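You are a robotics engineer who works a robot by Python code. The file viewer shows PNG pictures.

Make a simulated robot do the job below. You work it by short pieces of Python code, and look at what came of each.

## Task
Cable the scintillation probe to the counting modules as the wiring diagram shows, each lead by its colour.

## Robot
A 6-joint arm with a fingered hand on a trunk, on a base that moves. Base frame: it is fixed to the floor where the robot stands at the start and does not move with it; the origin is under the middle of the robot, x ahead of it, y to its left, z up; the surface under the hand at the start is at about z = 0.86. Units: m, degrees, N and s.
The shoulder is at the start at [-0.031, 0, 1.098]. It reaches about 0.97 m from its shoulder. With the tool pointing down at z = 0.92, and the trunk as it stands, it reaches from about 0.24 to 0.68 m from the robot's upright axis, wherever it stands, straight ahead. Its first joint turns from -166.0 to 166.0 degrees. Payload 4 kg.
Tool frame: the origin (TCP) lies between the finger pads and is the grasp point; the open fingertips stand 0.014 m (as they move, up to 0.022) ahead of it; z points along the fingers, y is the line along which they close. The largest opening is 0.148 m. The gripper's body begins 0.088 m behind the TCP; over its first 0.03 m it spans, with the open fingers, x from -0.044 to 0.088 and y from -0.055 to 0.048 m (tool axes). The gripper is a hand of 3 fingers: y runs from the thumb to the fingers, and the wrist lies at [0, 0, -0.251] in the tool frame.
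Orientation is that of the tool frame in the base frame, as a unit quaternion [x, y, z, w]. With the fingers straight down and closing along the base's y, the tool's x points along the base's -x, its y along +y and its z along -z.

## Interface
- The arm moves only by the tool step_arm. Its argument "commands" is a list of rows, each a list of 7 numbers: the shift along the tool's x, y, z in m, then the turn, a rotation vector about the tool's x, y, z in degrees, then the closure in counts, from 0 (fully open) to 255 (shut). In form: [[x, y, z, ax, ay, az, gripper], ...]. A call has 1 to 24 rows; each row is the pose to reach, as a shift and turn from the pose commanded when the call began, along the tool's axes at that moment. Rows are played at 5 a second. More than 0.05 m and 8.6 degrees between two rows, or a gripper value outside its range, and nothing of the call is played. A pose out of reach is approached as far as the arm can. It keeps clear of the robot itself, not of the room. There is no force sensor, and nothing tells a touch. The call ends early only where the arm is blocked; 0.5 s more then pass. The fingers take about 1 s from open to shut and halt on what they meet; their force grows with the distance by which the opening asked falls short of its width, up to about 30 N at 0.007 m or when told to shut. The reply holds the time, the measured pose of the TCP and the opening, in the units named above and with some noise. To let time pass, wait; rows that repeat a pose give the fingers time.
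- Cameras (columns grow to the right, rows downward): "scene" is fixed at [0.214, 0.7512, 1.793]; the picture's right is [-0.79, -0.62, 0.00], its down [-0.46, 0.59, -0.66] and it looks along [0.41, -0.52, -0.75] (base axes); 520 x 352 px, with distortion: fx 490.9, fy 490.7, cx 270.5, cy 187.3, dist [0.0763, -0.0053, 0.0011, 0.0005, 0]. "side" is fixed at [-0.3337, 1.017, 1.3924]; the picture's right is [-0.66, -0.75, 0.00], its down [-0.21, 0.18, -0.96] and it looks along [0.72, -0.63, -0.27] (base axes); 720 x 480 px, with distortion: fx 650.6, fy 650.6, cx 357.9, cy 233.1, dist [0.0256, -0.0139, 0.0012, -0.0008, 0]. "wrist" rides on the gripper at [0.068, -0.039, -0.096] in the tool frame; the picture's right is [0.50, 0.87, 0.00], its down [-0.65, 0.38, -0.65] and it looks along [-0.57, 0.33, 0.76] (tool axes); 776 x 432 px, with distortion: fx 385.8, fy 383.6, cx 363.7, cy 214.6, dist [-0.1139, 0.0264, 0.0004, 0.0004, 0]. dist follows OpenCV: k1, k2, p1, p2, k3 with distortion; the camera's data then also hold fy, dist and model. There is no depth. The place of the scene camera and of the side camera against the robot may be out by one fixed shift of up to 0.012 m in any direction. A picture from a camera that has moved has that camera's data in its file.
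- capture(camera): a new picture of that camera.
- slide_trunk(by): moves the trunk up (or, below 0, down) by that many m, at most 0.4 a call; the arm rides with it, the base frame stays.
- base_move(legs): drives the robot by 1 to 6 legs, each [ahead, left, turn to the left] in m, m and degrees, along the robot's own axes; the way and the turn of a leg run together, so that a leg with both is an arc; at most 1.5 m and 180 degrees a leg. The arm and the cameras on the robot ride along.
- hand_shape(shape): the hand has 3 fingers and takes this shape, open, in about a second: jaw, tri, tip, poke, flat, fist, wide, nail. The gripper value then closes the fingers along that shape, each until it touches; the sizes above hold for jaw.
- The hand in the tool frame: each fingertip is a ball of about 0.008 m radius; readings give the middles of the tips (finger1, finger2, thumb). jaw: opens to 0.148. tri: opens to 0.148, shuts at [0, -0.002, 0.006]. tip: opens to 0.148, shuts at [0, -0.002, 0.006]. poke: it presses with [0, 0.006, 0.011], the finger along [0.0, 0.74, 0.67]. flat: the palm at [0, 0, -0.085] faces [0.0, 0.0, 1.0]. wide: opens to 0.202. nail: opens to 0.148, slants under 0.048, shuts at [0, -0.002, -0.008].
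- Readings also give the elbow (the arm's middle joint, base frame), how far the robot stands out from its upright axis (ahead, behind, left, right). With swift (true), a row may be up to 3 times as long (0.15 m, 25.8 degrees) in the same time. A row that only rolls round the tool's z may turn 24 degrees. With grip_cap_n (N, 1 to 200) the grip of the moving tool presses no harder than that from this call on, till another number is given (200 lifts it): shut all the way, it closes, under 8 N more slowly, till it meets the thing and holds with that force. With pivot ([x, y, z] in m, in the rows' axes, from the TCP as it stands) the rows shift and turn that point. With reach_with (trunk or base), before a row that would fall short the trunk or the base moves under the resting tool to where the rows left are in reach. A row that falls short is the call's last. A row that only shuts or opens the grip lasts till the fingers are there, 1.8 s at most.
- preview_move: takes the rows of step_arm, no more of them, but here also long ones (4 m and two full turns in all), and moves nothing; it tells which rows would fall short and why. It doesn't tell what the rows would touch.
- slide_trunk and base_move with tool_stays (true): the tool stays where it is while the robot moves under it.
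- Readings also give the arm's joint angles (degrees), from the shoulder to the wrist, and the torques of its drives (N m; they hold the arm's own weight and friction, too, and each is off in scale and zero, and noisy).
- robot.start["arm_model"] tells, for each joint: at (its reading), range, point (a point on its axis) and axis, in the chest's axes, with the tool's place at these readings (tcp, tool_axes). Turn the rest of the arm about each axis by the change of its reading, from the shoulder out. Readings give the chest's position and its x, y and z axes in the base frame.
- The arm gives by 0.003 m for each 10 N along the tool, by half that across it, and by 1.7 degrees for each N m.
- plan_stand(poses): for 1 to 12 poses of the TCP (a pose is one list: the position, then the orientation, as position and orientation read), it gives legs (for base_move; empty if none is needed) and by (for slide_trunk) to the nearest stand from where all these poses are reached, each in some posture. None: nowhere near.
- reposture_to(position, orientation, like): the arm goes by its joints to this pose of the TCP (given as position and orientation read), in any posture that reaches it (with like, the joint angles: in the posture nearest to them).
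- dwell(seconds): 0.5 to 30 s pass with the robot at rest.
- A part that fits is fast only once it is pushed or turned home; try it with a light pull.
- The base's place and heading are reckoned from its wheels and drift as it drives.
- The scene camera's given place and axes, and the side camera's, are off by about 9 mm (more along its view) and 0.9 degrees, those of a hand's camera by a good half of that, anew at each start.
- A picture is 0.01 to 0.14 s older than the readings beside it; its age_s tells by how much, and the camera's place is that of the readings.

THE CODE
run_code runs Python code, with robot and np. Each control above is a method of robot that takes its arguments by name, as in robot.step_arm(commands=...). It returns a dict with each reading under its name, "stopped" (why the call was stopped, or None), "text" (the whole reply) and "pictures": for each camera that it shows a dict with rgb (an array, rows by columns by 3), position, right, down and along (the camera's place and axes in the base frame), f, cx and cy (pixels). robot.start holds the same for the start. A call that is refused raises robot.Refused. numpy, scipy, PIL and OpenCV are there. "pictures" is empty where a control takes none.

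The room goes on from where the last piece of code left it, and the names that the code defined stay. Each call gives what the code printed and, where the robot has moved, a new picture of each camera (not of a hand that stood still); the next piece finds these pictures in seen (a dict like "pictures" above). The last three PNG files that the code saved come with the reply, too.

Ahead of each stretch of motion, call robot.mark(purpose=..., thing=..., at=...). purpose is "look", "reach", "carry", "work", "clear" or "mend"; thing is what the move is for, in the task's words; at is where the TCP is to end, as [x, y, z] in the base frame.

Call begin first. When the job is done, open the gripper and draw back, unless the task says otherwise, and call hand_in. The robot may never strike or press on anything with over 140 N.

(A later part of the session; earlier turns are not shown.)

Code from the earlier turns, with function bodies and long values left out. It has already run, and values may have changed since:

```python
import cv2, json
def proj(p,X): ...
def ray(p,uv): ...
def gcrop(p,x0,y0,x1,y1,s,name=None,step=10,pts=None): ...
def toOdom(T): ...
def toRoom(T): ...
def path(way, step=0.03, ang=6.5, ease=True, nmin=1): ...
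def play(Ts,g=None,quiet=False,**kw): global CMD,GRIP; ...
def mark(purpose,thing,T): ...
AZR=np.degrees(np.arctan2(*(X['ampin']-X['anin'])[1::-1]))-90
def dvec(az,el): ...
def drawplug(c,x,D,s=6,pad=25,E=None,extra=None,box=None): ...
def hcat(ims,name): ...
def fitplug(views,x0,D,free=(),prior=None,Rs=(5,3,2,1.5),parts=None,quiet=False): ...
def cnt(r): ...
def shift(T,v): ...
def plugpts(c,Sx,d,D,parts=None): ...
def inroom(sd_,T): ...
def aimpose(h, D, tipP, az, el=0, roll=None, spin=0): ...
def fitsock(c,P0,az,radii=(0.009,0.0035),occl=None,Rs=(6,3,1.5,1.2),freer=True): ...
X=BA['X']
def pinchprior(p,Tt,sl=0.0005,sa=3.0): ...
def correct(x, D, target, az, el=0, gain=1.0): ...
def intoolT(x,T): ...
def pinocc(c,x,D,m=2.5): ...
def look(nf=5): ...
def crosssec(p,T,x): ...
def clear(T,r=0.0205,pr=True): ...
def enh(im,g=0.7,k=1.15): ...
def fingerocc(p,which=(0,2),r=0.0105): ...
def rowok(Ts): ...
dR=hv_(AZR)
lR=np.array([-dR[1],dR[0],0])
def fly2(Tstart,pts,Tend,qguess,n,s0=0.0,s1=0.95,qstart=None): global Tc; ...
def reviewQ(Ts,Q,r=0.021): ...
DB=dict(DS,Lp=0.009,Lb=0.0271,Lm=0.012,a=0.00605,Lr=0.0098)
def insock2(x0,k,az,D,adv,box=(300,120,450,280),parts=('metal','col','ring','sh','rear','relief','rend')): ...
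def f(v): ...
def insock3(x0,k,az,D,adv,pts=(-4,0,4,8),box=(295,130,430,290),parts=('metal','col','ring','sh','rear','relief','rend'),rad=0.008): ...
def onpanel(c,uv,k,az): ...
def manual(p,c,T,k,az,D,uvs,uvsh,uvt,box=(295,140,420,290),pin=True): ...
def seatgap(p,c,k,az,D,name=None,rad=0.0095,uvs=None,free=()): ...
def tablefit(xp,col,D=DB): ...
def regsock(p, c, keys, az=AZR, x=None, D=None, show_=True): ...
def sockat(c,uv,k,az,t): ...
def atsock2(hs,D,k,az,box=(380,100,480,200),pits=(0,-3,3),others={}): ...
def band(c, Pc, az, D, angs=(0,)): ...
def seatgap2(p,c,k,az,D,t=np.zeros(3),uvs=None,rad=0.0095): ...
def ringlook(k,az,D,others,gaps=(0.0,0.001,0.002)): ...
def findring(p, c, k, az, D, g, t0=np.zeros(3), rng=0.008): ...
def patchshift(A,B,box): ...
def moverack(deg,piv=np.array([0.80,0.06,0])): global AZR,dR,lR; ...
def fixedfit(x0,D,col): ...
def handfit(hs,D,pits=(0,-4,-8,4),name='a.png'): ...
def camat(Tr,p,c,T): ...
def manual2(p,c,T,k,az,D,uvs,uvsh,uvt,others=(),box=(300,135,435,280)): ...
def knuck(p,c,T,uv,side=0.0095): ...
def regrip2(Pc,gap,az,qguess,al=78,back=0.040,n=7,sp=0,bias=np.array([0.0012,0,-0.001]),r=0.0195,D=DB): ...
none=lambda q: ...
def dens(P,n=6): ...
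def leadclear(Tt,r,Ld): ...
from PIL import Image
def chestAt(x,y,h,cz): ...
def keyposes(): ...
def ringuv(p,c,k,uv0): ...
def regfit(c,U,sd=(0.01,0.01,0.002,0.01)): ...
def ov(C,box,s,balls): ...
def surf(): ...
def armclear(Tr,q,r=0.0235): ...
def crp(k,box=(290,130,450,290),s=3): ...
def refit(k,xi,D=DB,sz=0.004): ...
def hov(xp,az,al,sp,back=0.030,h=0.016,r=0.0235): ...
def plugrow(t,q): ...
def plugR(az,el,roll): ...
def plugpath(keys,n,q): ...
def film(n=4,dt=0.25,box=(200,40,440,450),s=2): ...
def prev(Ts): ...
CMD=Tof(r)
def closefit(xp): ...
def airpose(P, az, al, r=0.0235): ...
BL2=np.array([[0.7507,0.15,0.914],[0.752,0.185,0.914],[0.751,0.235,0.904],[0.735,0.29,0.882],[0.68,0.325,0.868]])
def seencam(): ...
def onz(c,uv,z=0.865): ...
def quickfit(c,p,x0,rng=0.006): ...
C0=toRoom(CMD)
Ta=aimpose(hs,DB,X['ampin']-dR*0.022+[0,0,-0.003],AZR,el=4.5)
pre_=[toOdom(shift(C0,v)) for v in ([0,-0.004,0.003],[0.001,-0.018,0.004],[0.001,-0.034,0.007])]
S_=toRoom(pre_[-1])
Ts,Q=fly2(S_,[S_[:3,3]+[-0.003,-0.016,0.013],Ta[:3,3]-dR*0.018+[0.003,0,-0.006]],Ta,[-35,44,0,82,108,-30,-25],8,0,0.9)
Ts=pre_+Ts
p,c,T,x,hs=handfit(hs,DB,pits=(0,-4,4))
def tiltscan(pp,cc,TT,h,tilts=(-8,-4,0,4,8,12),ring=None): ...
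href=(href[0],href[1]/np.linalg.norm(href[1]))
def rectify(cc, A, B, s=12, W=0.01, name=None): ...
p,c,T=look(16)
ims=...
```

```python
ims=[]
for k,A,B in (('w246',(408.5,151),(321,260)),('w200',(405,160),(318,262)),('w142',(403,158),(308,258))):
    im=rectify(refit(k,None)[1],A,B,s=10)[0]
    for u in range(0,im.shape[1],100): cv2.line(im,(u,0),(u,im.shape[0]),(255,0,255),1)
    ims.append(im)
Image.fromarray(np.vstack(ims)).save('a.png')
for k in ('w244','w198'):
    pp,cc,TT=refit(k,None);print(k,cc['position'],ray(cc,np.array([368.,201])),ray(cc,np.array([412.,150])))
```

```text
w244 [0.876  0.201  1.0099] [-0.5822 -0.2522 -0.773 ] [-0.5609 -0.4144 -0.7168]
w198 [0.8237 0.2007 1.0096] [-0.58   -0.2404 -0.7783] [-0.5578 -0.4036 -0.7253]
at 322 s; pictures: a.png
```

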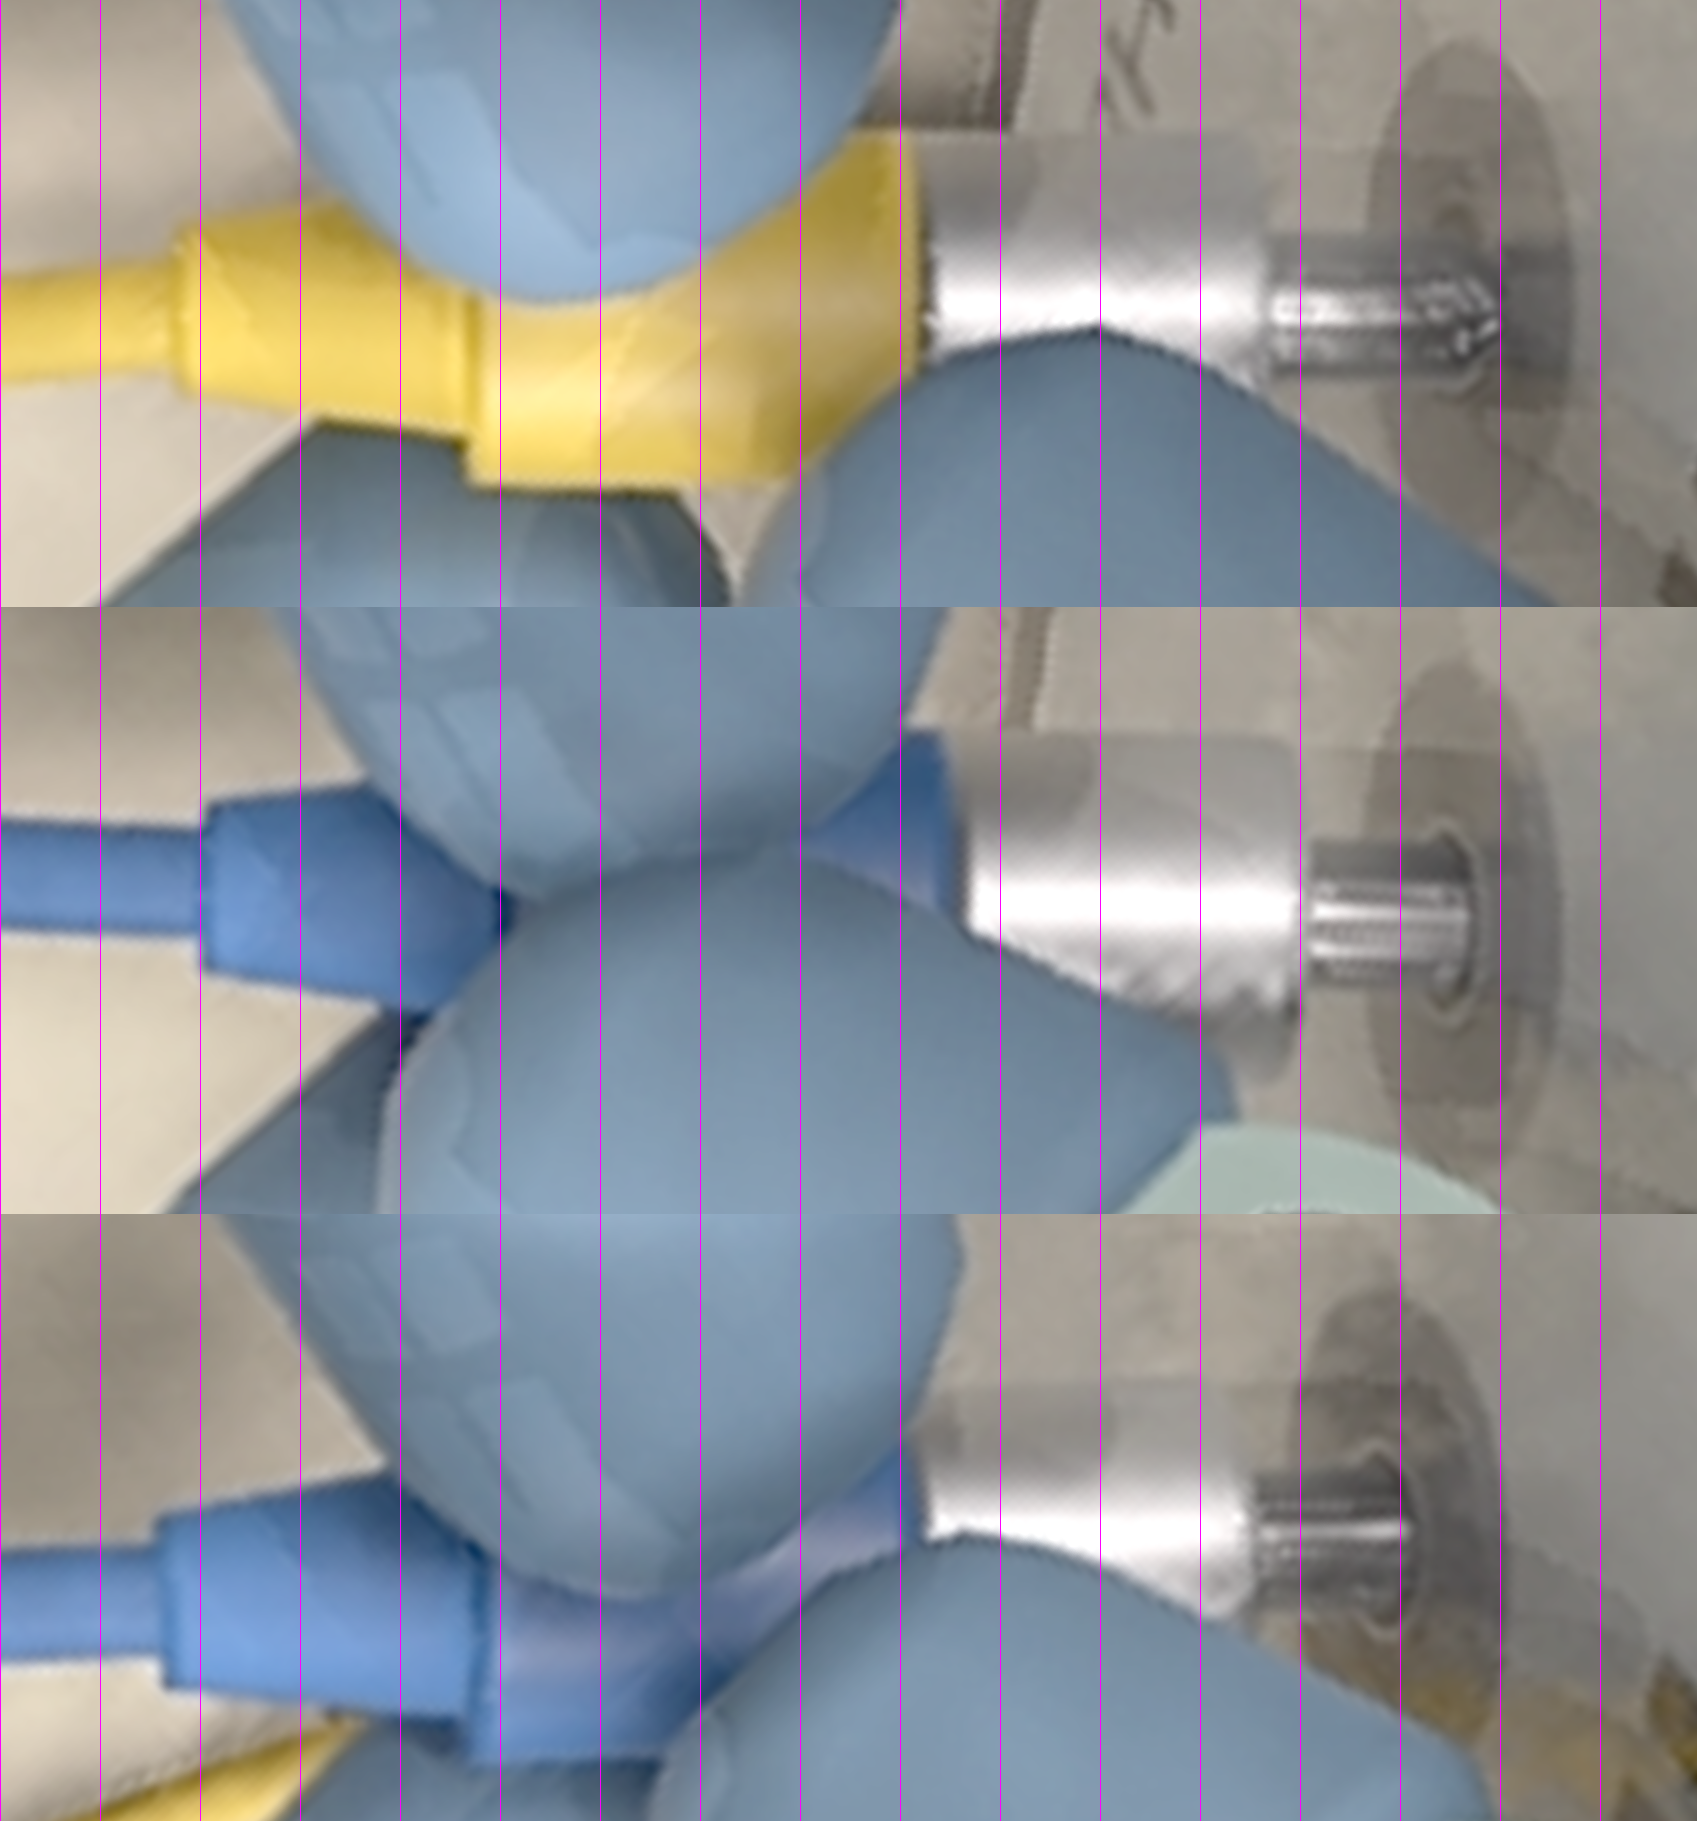

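```python
def ringP(pp,cc,k,uv0,x=None):
    oc=fingerocc(pp,r=0.0095);po=pinocc(cc,x,DB) if x is not None else (lambda q:np.zeros(len(q),bool));P_=onpanel(cc,np.array(uv0,float),k,AZR)
    for it in range(2): P_,uv_,xx,m=fitsock(cc,P_,AZR,radii=(0.009,),occl=lambda q:po(q)|oc(q))
    return cc['position']+(P_-cc['position'])*0.00903/xx[2],uv_,xx[2]
def plugfromrect(cc,A,B,rho,tilt=8.5):
    # A: end of the pin's outline, B: middle of the tail's end; rho: distance of the centre of the pin's round end
    ra,rb=ray(cc,np.array(A,float)),ray(cc,np.array(B,float));z=(ra+rb)/np.linalg.norm(ra+rb);ex=ra-rb;ex-=z*(ex@z);ex/=np.linalg.norm(ex)
    d=ex*np.cos(np.radians(tilt))+z*np.sin(np.radians(tilt));e=ex-ra*(ex@ra);e/=np.linalg.norm(e);S_=cc['position']+ra*rho-e*0.0024
    return np.r_[S_-d*0.0066,np.degrees(np.arctan2(d[1],d[0])),np.degrees(np.arcsin(d[2]))],S_
def sphrel(S_,Pc):
    o=S_-Pc;print('round end: clear of panel %.2f left %.2f up %.2f'%(-(o@dR)*1e3-2.4,o@lR*1e3,o[2]*1e3))
pp,cc,TT=refit('w246',None);xx_,_=plugfromrect(cc,(408.5,151),(321,260),0.131);P246,uv,rr=ringP(pp,cc,'ampin',(404,154.2),xx_);rs=np.linalg.norm(P246-cc['position']);print(uv,rr,rs)
for rho in (0.128,0.129,0.130,0.131,0.132):
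    xx_,S_=plugfromrect(cc,(408.5,151),(321,260),rho);print(rho,xx_[3:],end=' ');sphrel(S_,P246)
pp,cc,TT=refit('w244',None);xx_,_=plugfromrect(cc,(413.5,146.5),(324,256),0.131);P244,uv,rr=ringP(pp,cc,'ampin',(415.3,145.2),xx_)
for rho in (0.129,0.130,0.131,0.132):
    xx_,S_=plugfromrect(cc,(413.5,146.5),(324,256),rho);print('244',rho,xx_[3:],end=' ');sphrel(S_,P244)
pp,cc,TT=refit('w198',None);xx_,_=plugfromrect(cc,(414,148),(320,253),0.131);P198,uv,rr=ringP(pp,cc,'ampout',(414,148),xx_)
for rho in (0.129,0.130,0.131,0.132):
    xx_,S_=plugfromrect(cc,(414,148),(320,253),rho);print('198',rho,xx_[3:],end=' ');sphrel(S_,P198)
Pn,uv,rr=ringP(p,c,'ampin',(447,99));print(Pn,P244,P246,rr)
```

```text
[404.0228 154.2433] 0.009108533756305019 0.13407364589953616
0.128 [-89.6415   6.3332] round end: clear of panel 0.78 left 2.71 up 4.46
0.129 [-89.6415   6.3332] round end: clear of panel 0.34 left 2.18 up 3.74
0.13 [-89.6415   6.3332] round end: clear of panel -0.09 left 1.64 up 3.01
0.131 [-89.6415   6.3332] round end: clear of panel -0.53 left 1.10 up 2.29
0.132 [-89.6415   6.3332] round end: clear of panel -0.96 left 0.56 up 1.57
244 0.129 [-89.5893   7.2946] round end: clear of panel 3.06 left 2.62 up 2.99
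244 0.13 [-89.5893   7.2946] round end: clear of panel 2.61 left 2.08 up 2.27
244 0.131 [-89.5893   7.2946] round end: clear of panel 2.16 left 1.55 up 1.56
244 0.132 [-89.5893   7.2946] round end: clear of panel 1.71 left 1.01 up 0.84
198 0.129 [-91.3472   7.5694] round end: clear of panel 1.45 left 2.02 up 2.62
198 0.13 [-91.3472   7.5694] round end: clear of panel 1.02 left 1.48 up 1.90
198 0.131 [-91.3472   7.5694] round end: clear of panel 0.58 left 0.95 up 1.17
198 0.132 [-91.3472   7.5694] round end: clear of panel 0.14 left 0.41 up 0.45
[0.8012 0.1438 0.9143] [0.8008 0.1433 0.9138] [0.8003 0.1432 0.9129] 0.009161931961386012
at 322 s; pictures: none, as the robot has not moved
```

```python
RHO=0.1306
x,S_=plugfromrect(c,(415.7,154.3),(320,256),RHO);print(x);crosssec(p,T,x);sphrel(S_,Pn);hs=intoolT(x,T);print(hs,90-np.degrees(np.arccos(hs[1][2])))
tgt=Pn-dR*0.0028+[0,0,-0.0004];Tn=correct(x,DB,tgt,AZR+1,el=min(x[4],8.0));z=Tn[:3,2];print('al',np.degrees(np.arccos(-z[2])),'az',np.degrees(np.arctan2(z[1],z[0])));clear(Tn,0.012)
hcat([drawplug(c,x,DB,6,pad=25)],'a.png')
```

```text
[  0.7992   0.1753   0.9121 -94.1739   9.7089]
f1 along -13.1 left -1.4 up 14.9 radial 15.0 ang 95
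f2 along -26.1 left -12.6 up 3.2 radial 13.0 ang 166
th along -25.9 left 12.1 up 2.2 radial 12.3 ang 10
round end: clear of panel 22.41 left -3.64 up -1.13
(array([0.0128, 0.0049, 0.0098]), array([0.7431, 0.3538, 0.568 ])) 34.61020075813716
al 42.58845568589932 az -95.89184388300869
{'probe': (34.2, 9.6), 'rack': (8.8, 52.4), 'card': (20.6, 61.2)}
at 322 s; pictures: a.png
```

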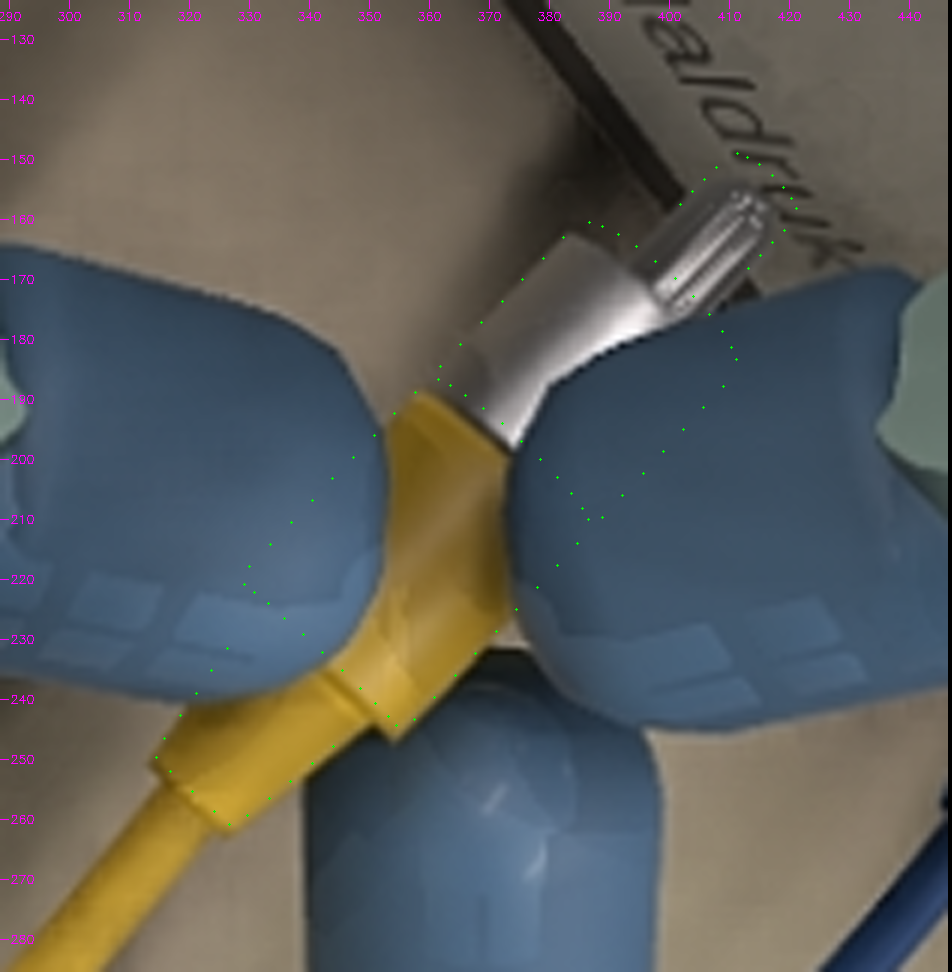

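```python
mark('work','yellow plug into AMPLIFIER IN',Tn)
r=play(path([Tn],step=0.008,ang=2,nmin=4))
def tipview(A=(415.7,154.3),B=(320,256),k='ampin',n=12):
    p,c,T=look(2);p,c,T=look(n);im,_=rectify(c,A,B,s=10)
    for u in range(0,im.shape[1],100): cv2.line(im,(u,0),(u,im.shape[0]),(255,0,255),1)
    ce=dict(c);ce['rgb']=enh(c['rgb'],0.6,1.2);a=np.array(gcrop(ce,305,125,445,275,6));Image.fromarray(im).save('b.png');Image.fromarray(a).save('a.png');print('T-CMD',(T[:3,3]-toRoom(CMD)[:3,3])*1000);return p,c,T
p,c,T=tipview()
x,S_=plugfromrect(c,(415.7,154.3),(320,256),RHO);Pc,uv,rr=ringP(p,c,'ampin',proj(c,Pn)[0],x);print(uv,rr,Pc,x);sphrel(S_,Pc)
```

```text
stopped None
clock 323.6
grip_width 0.0122
fingertips [[0.0097, 0.0059, -0.0099], [-0.0108, 0.0078, -0.0072], [0.0002, -0.0143, -0.0073]]
joint angles [-36.3, 44.4, 0.0, 81.8, 106.1, -31.9, -20.6]
joint torques [-2.62, -26.07, 1.04, -5.95, -0.23, -0.1, -0.07]
chest position [0.4834, 0.844, 1.1043]
TCP room [0.8003 0.1703 0.9091] err mm(room axes) [-2.8622 -1.4079 -2.219 ] deg [-0.3531  0.1691 -0.2446]
T-CMD [-2.0886  0.6331 -1.55  ]
[424.6652 151.4859] 0.009345070662116777 [0.8011 0.1448 0.9158] [  0.8016   0.1556   0.9118 -91.8777   8.1325]
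round end: clear of panel 1.94 left 0.05 up -3.07
at 324 s; pictures: scene, wrist, side, b.png, a.png
```

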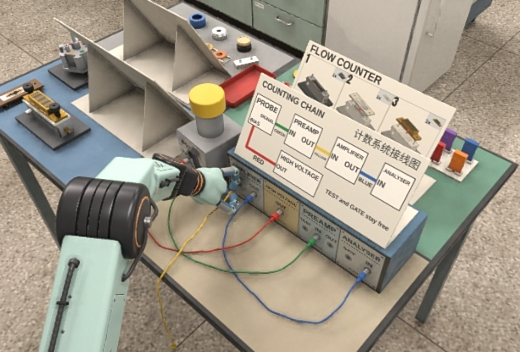

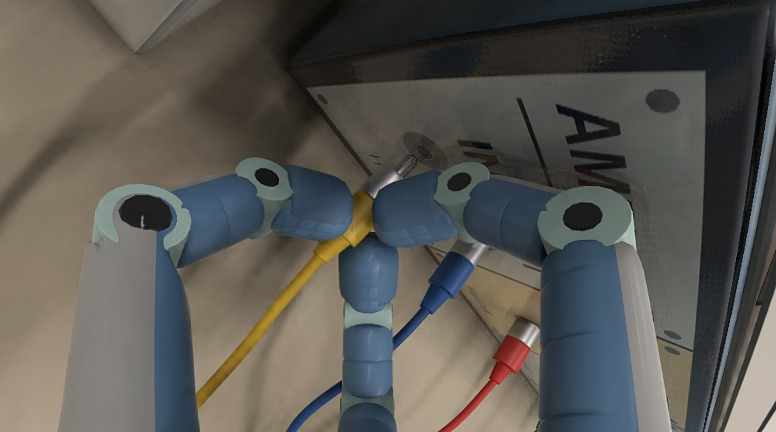

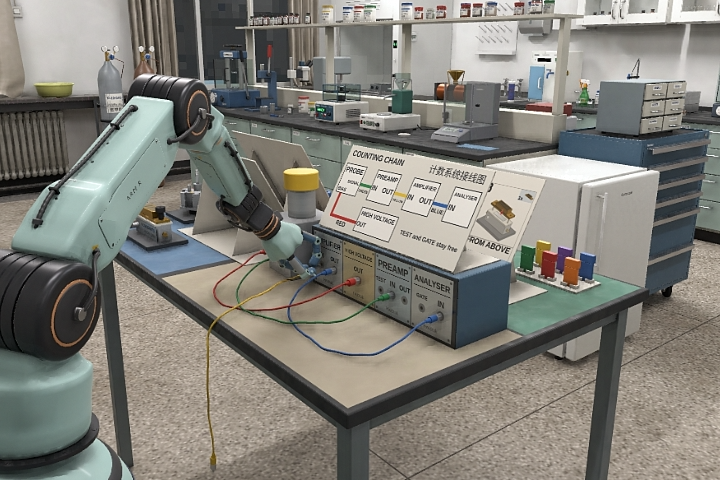

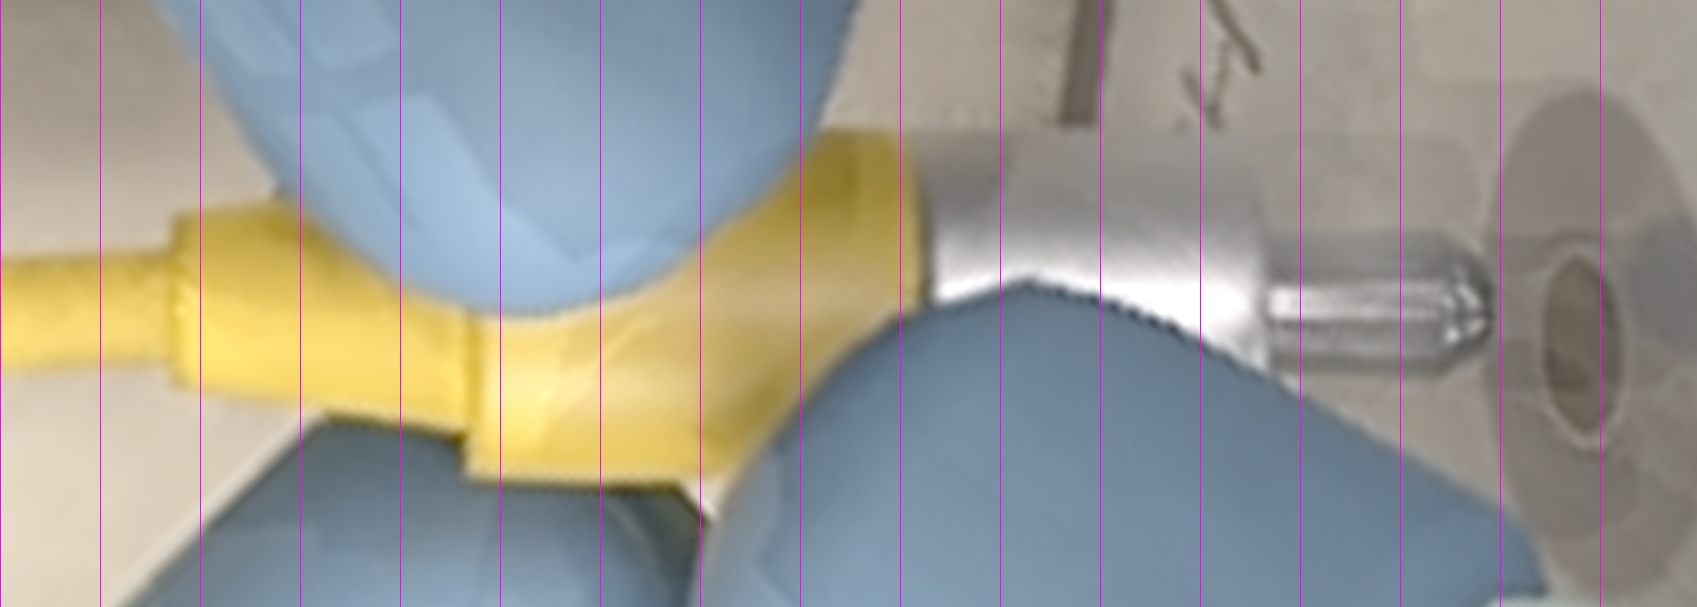

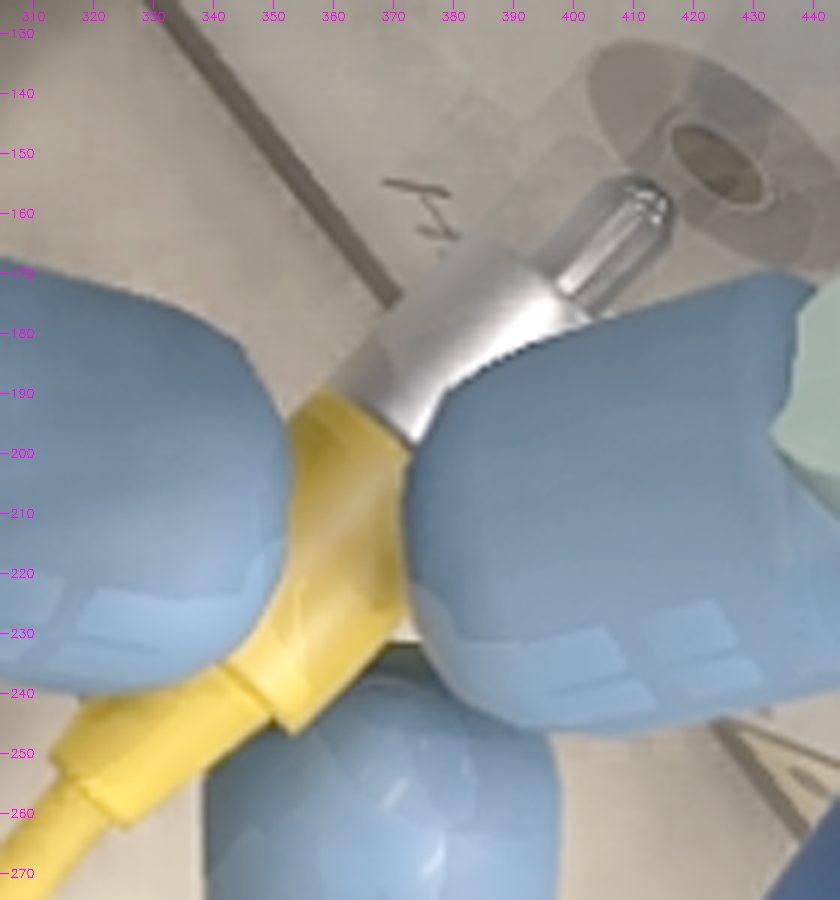

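```python
Pm=c['position']+(Pc-c['position'])*(1+0.0011/np.linalg.norm(Pc-c['position']));x,S_=plugfromrect(c,(415.2,154.7),(319.5,256),RHO);sphrel(S_,Pm)
o=Pm-S_;lat=o-dR*(o@dR);print(lat*1e3,o@dR*1e3);C0=shift(toRoom(CMD),lat)
r=play([toOdom(shift(C0,dR*s)) for s in (0.0005,0.0018,0.003)])
p,c,T=tipview()
```

```text
round end: clear of panel 2.63 left 0.65 up -2.40
[-0.6521  0.0313  2.4049] 5.026703819266058
stopped None
clock 324.8
grip_width 0.0121
fingertips [[0.0097, 0.0059, -0.0099], [-0.0108, 0.0078, -0.0072], [0.0002, -0.0143, -0.0073]]
joint angles [-36.1, 44.2, 0.0, 81.6, 106.7, -31.8, -21.5]
joint torques [-2.85, -26.48, 1.01, -5.8, -0.39, -0.04, -0.01]
chest position [0.4833, 0.8439, 1.1043]
TCP room [0.7974 0.168  0.9132] err mm(room axes) [-5.0344 -0.7251 -0.5239] deg [-0.2654  0.1085 -0.2269]
T-CMD [-1.3382  2.2015 -1.5322]
at 325 s; pictures: scene, wrist, side, b.png, a.png
```

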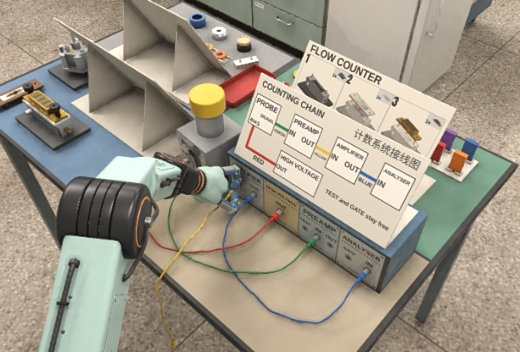

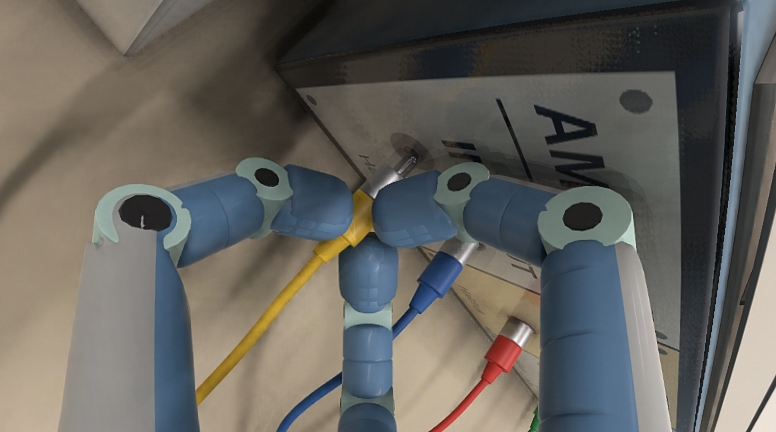

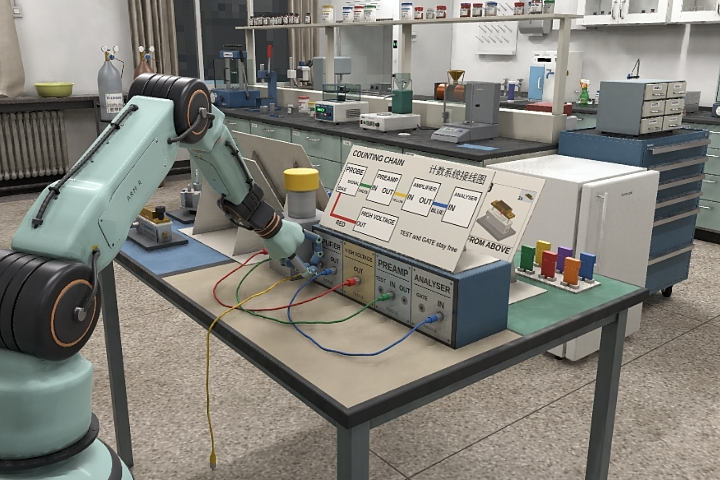

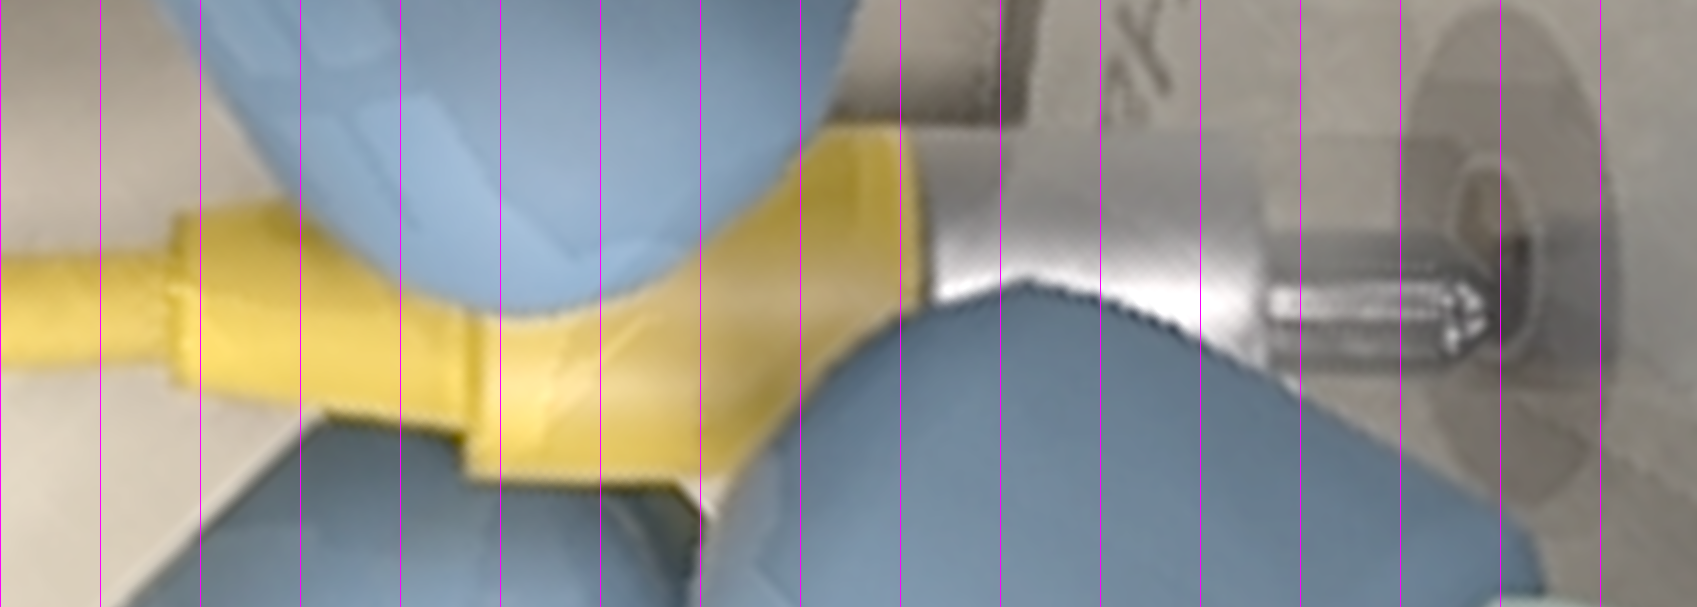

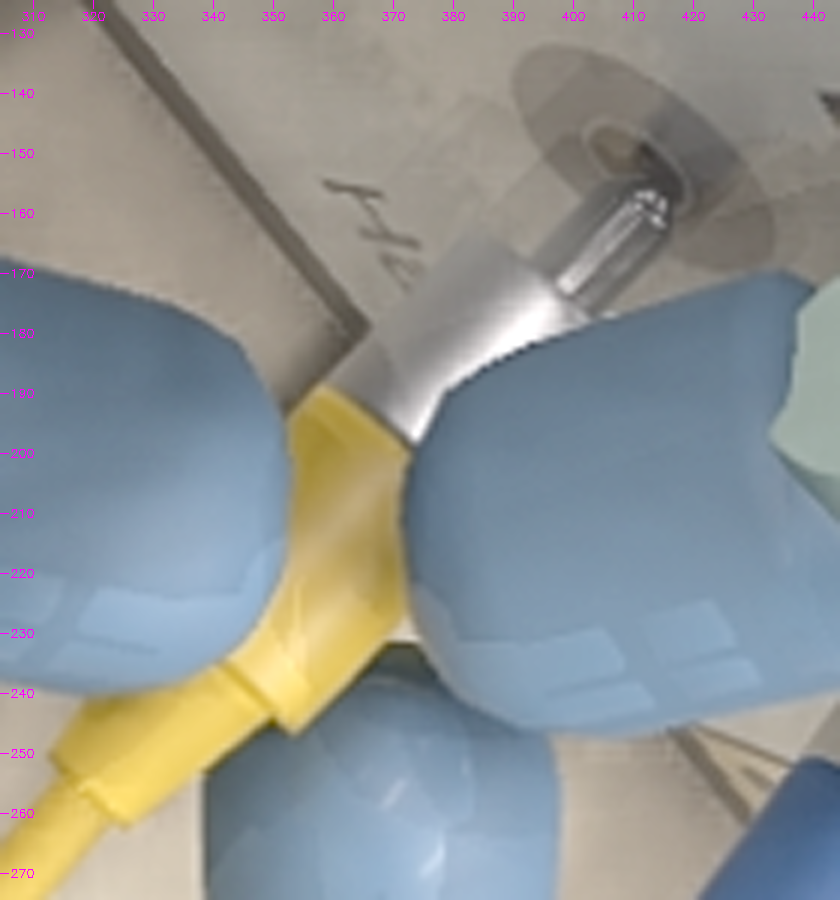

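```python
x,S_=plugfromrect(c,(415.2,154.7),(319.5,256),RHO);Pc,uv,rr=ringP(p,c,'ampin',(411.5,151),x);print(uv,rr,Pc,np.linalg.norm(Pc-c['position']));sphrel(S_,Pc)
th=np.linspace(0,2*np.pi,36)[:,None];ce=dict(c);ce['rgb']=enh(c['rgb'],0.6,1.2)
hcat([drawplug(ce,x,DB,12,box=(375,120,450,190),extra=list(proj(c,Pc+0.00903*(np.cos(th)*lR+np.sin(th)*[0,0,1.])))+[uv])],'a.png')
```

```text
[411.3176 151.4947] 0.00931142274225395 [0.8015 0.1445 0.9131] 0.13336633320200147
round end: clear of panel 0.98 left -0.34 up 2.06
at 325 s; pictures: a.png
```

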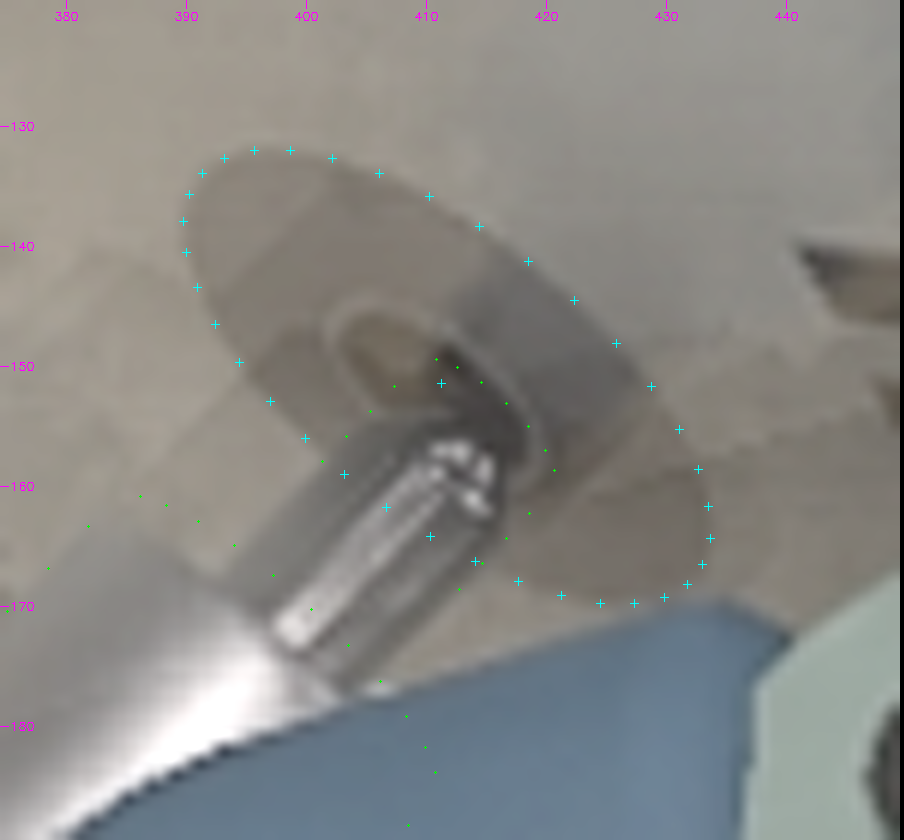

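```python
C0=shift(toRoom(CMD),lR*0.0003+[0,0,-0.0018])
r=play([toOdom(shift(C0,dR*s)) for s in (0.0002,0.0012,0.0022)])
p,c,T=tipview()
x,S_=plugfromrect(c,(415.2,154.7),(319.5,256),RHO);Pc,uv,rr=ringP(p,c,'ampin',(411.5,157),x);print(uv,rr,Pc,np.linalg.norm(Pc-c['position']));sphrel(S_,Pc)
```

```text
stopped None
clock 326.0
grip_width 0.0121
fingertips [[0.0079, 0.0065, -0.0103], [-0.0105, 0.0071, -0.008], [0.0002, -0.0143, -0.0073]]
joint angles [-36.0, 44.7, 0.0, 81.0, 106.9, -31.8, -21.8]
joint torques [-2.56, -27.37, 1.05, -5.85, -0.45, -0.04, 0.01]
chest position [0.4834, 0.8441, 1.1043]
TCP room [0.7995 0.1665 0.9103] err mm(room axes) [-3.136   0.0098 -1.6239] deg [-0.2748  0.2947 -0.2949]
T-CMD [-2.2273  1.1947 -2.9758]
[413.6912 158.4379] 0.0091534563721045 [0.8002 0.1435 0.9123] 0.1310360659719193
round end: clear of panel -1.22 left 0.40 up -0.43
at 326 s; pictures: scene, wrist, side, b.png, a.png
```

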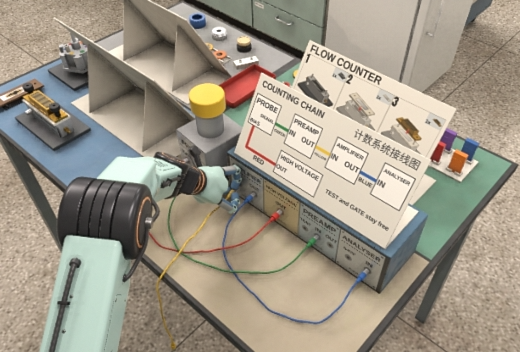

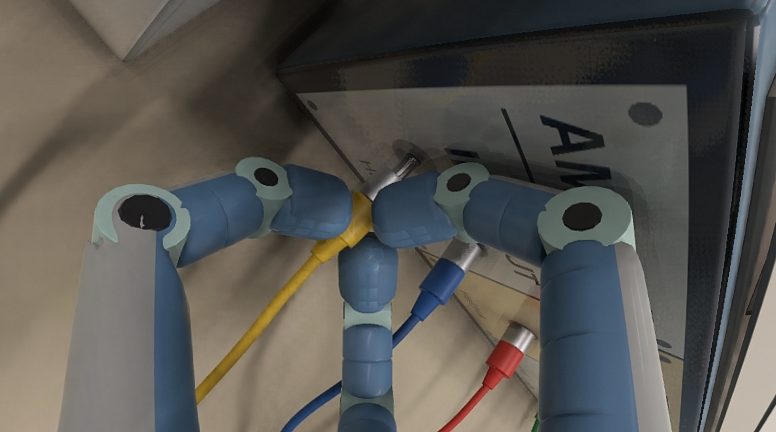

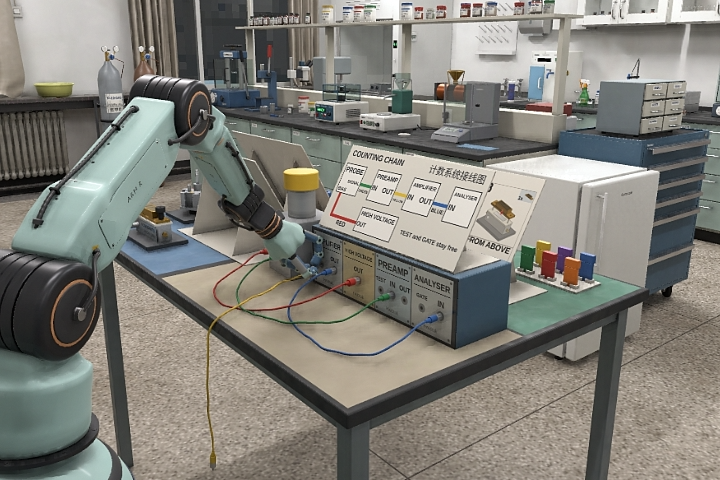

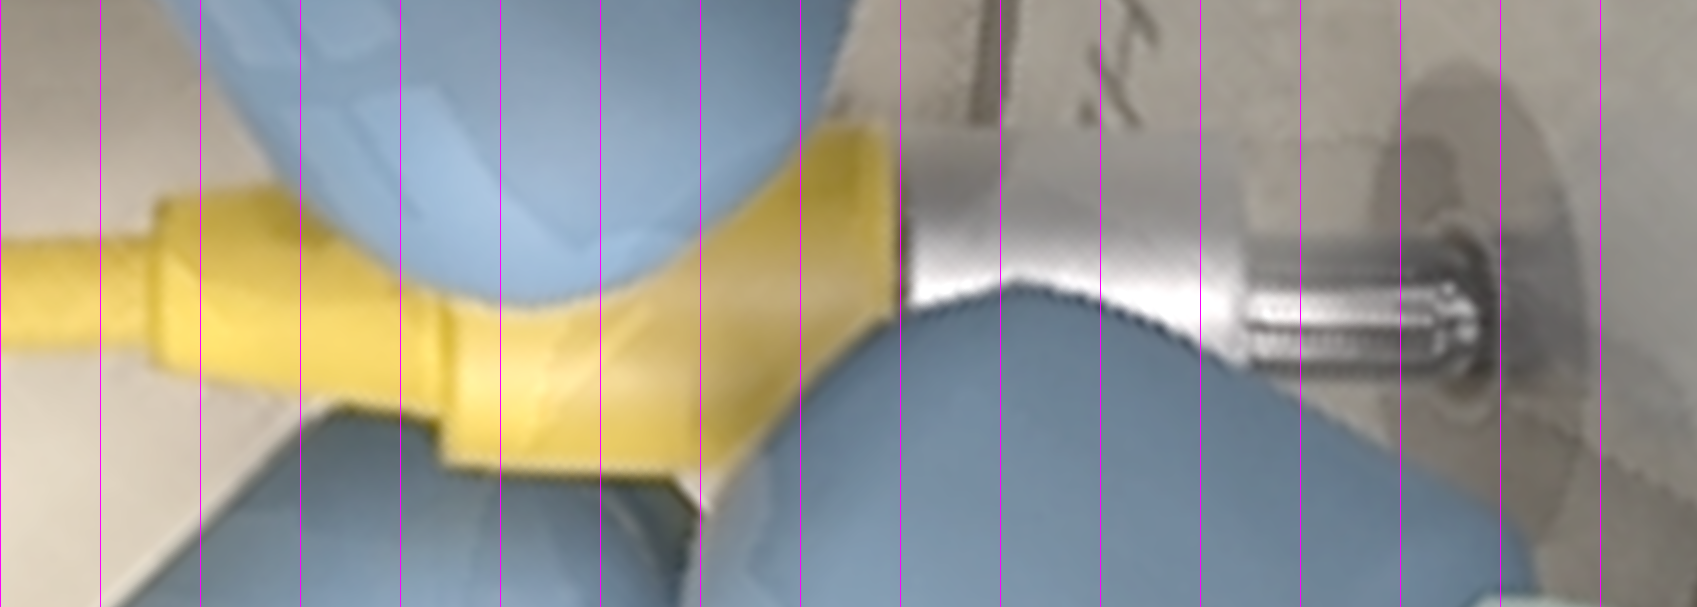

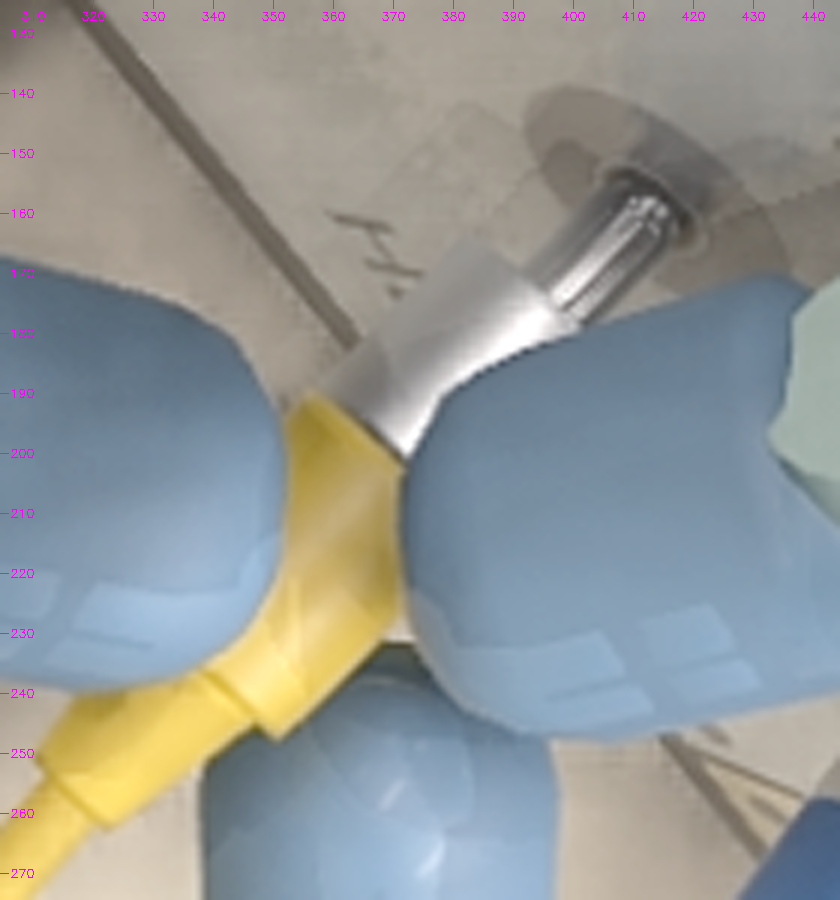

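```python
C0=toRoom(CMD);Pc_amp=Pc.copy()
r=play([toOdom(shift(C0,dR*s)) for s in (0.0004,0.0018,0.0036,0.0052)],cnt(0.0085),grip_cap_n=22)
p,c,T=tipview(A=(410,160),B=(315,260))
```

```text
stopped None
clock 327.4
grip_width 0.0065
fingertips [[0.0023, 0.0004, -0.0145], [-0.0082, 0.0092, -0.0098], [0.0001, -0.012, -0.0075]]
joint angles [-35.8, 45.0, 0.0, 80.3, 107.7, -31.8, -22.7]
joint torques [-2.07, -30.54, 0.96, -8.53, -1.14, 0.33, -0.09]
chest position [0.4833, 0.8447, 1.1042]
TCP room [0.7981 0.1644 0.9094] err mm(room axes) [-4.2637  3.1173 -2.5239] deg [-0.2654  0.1085 -0.2269]
T-CMD [-2.1504  4.0919 -3.1005]
at 328 s; pictures: scene, wrist, side, b.png, a.png
```

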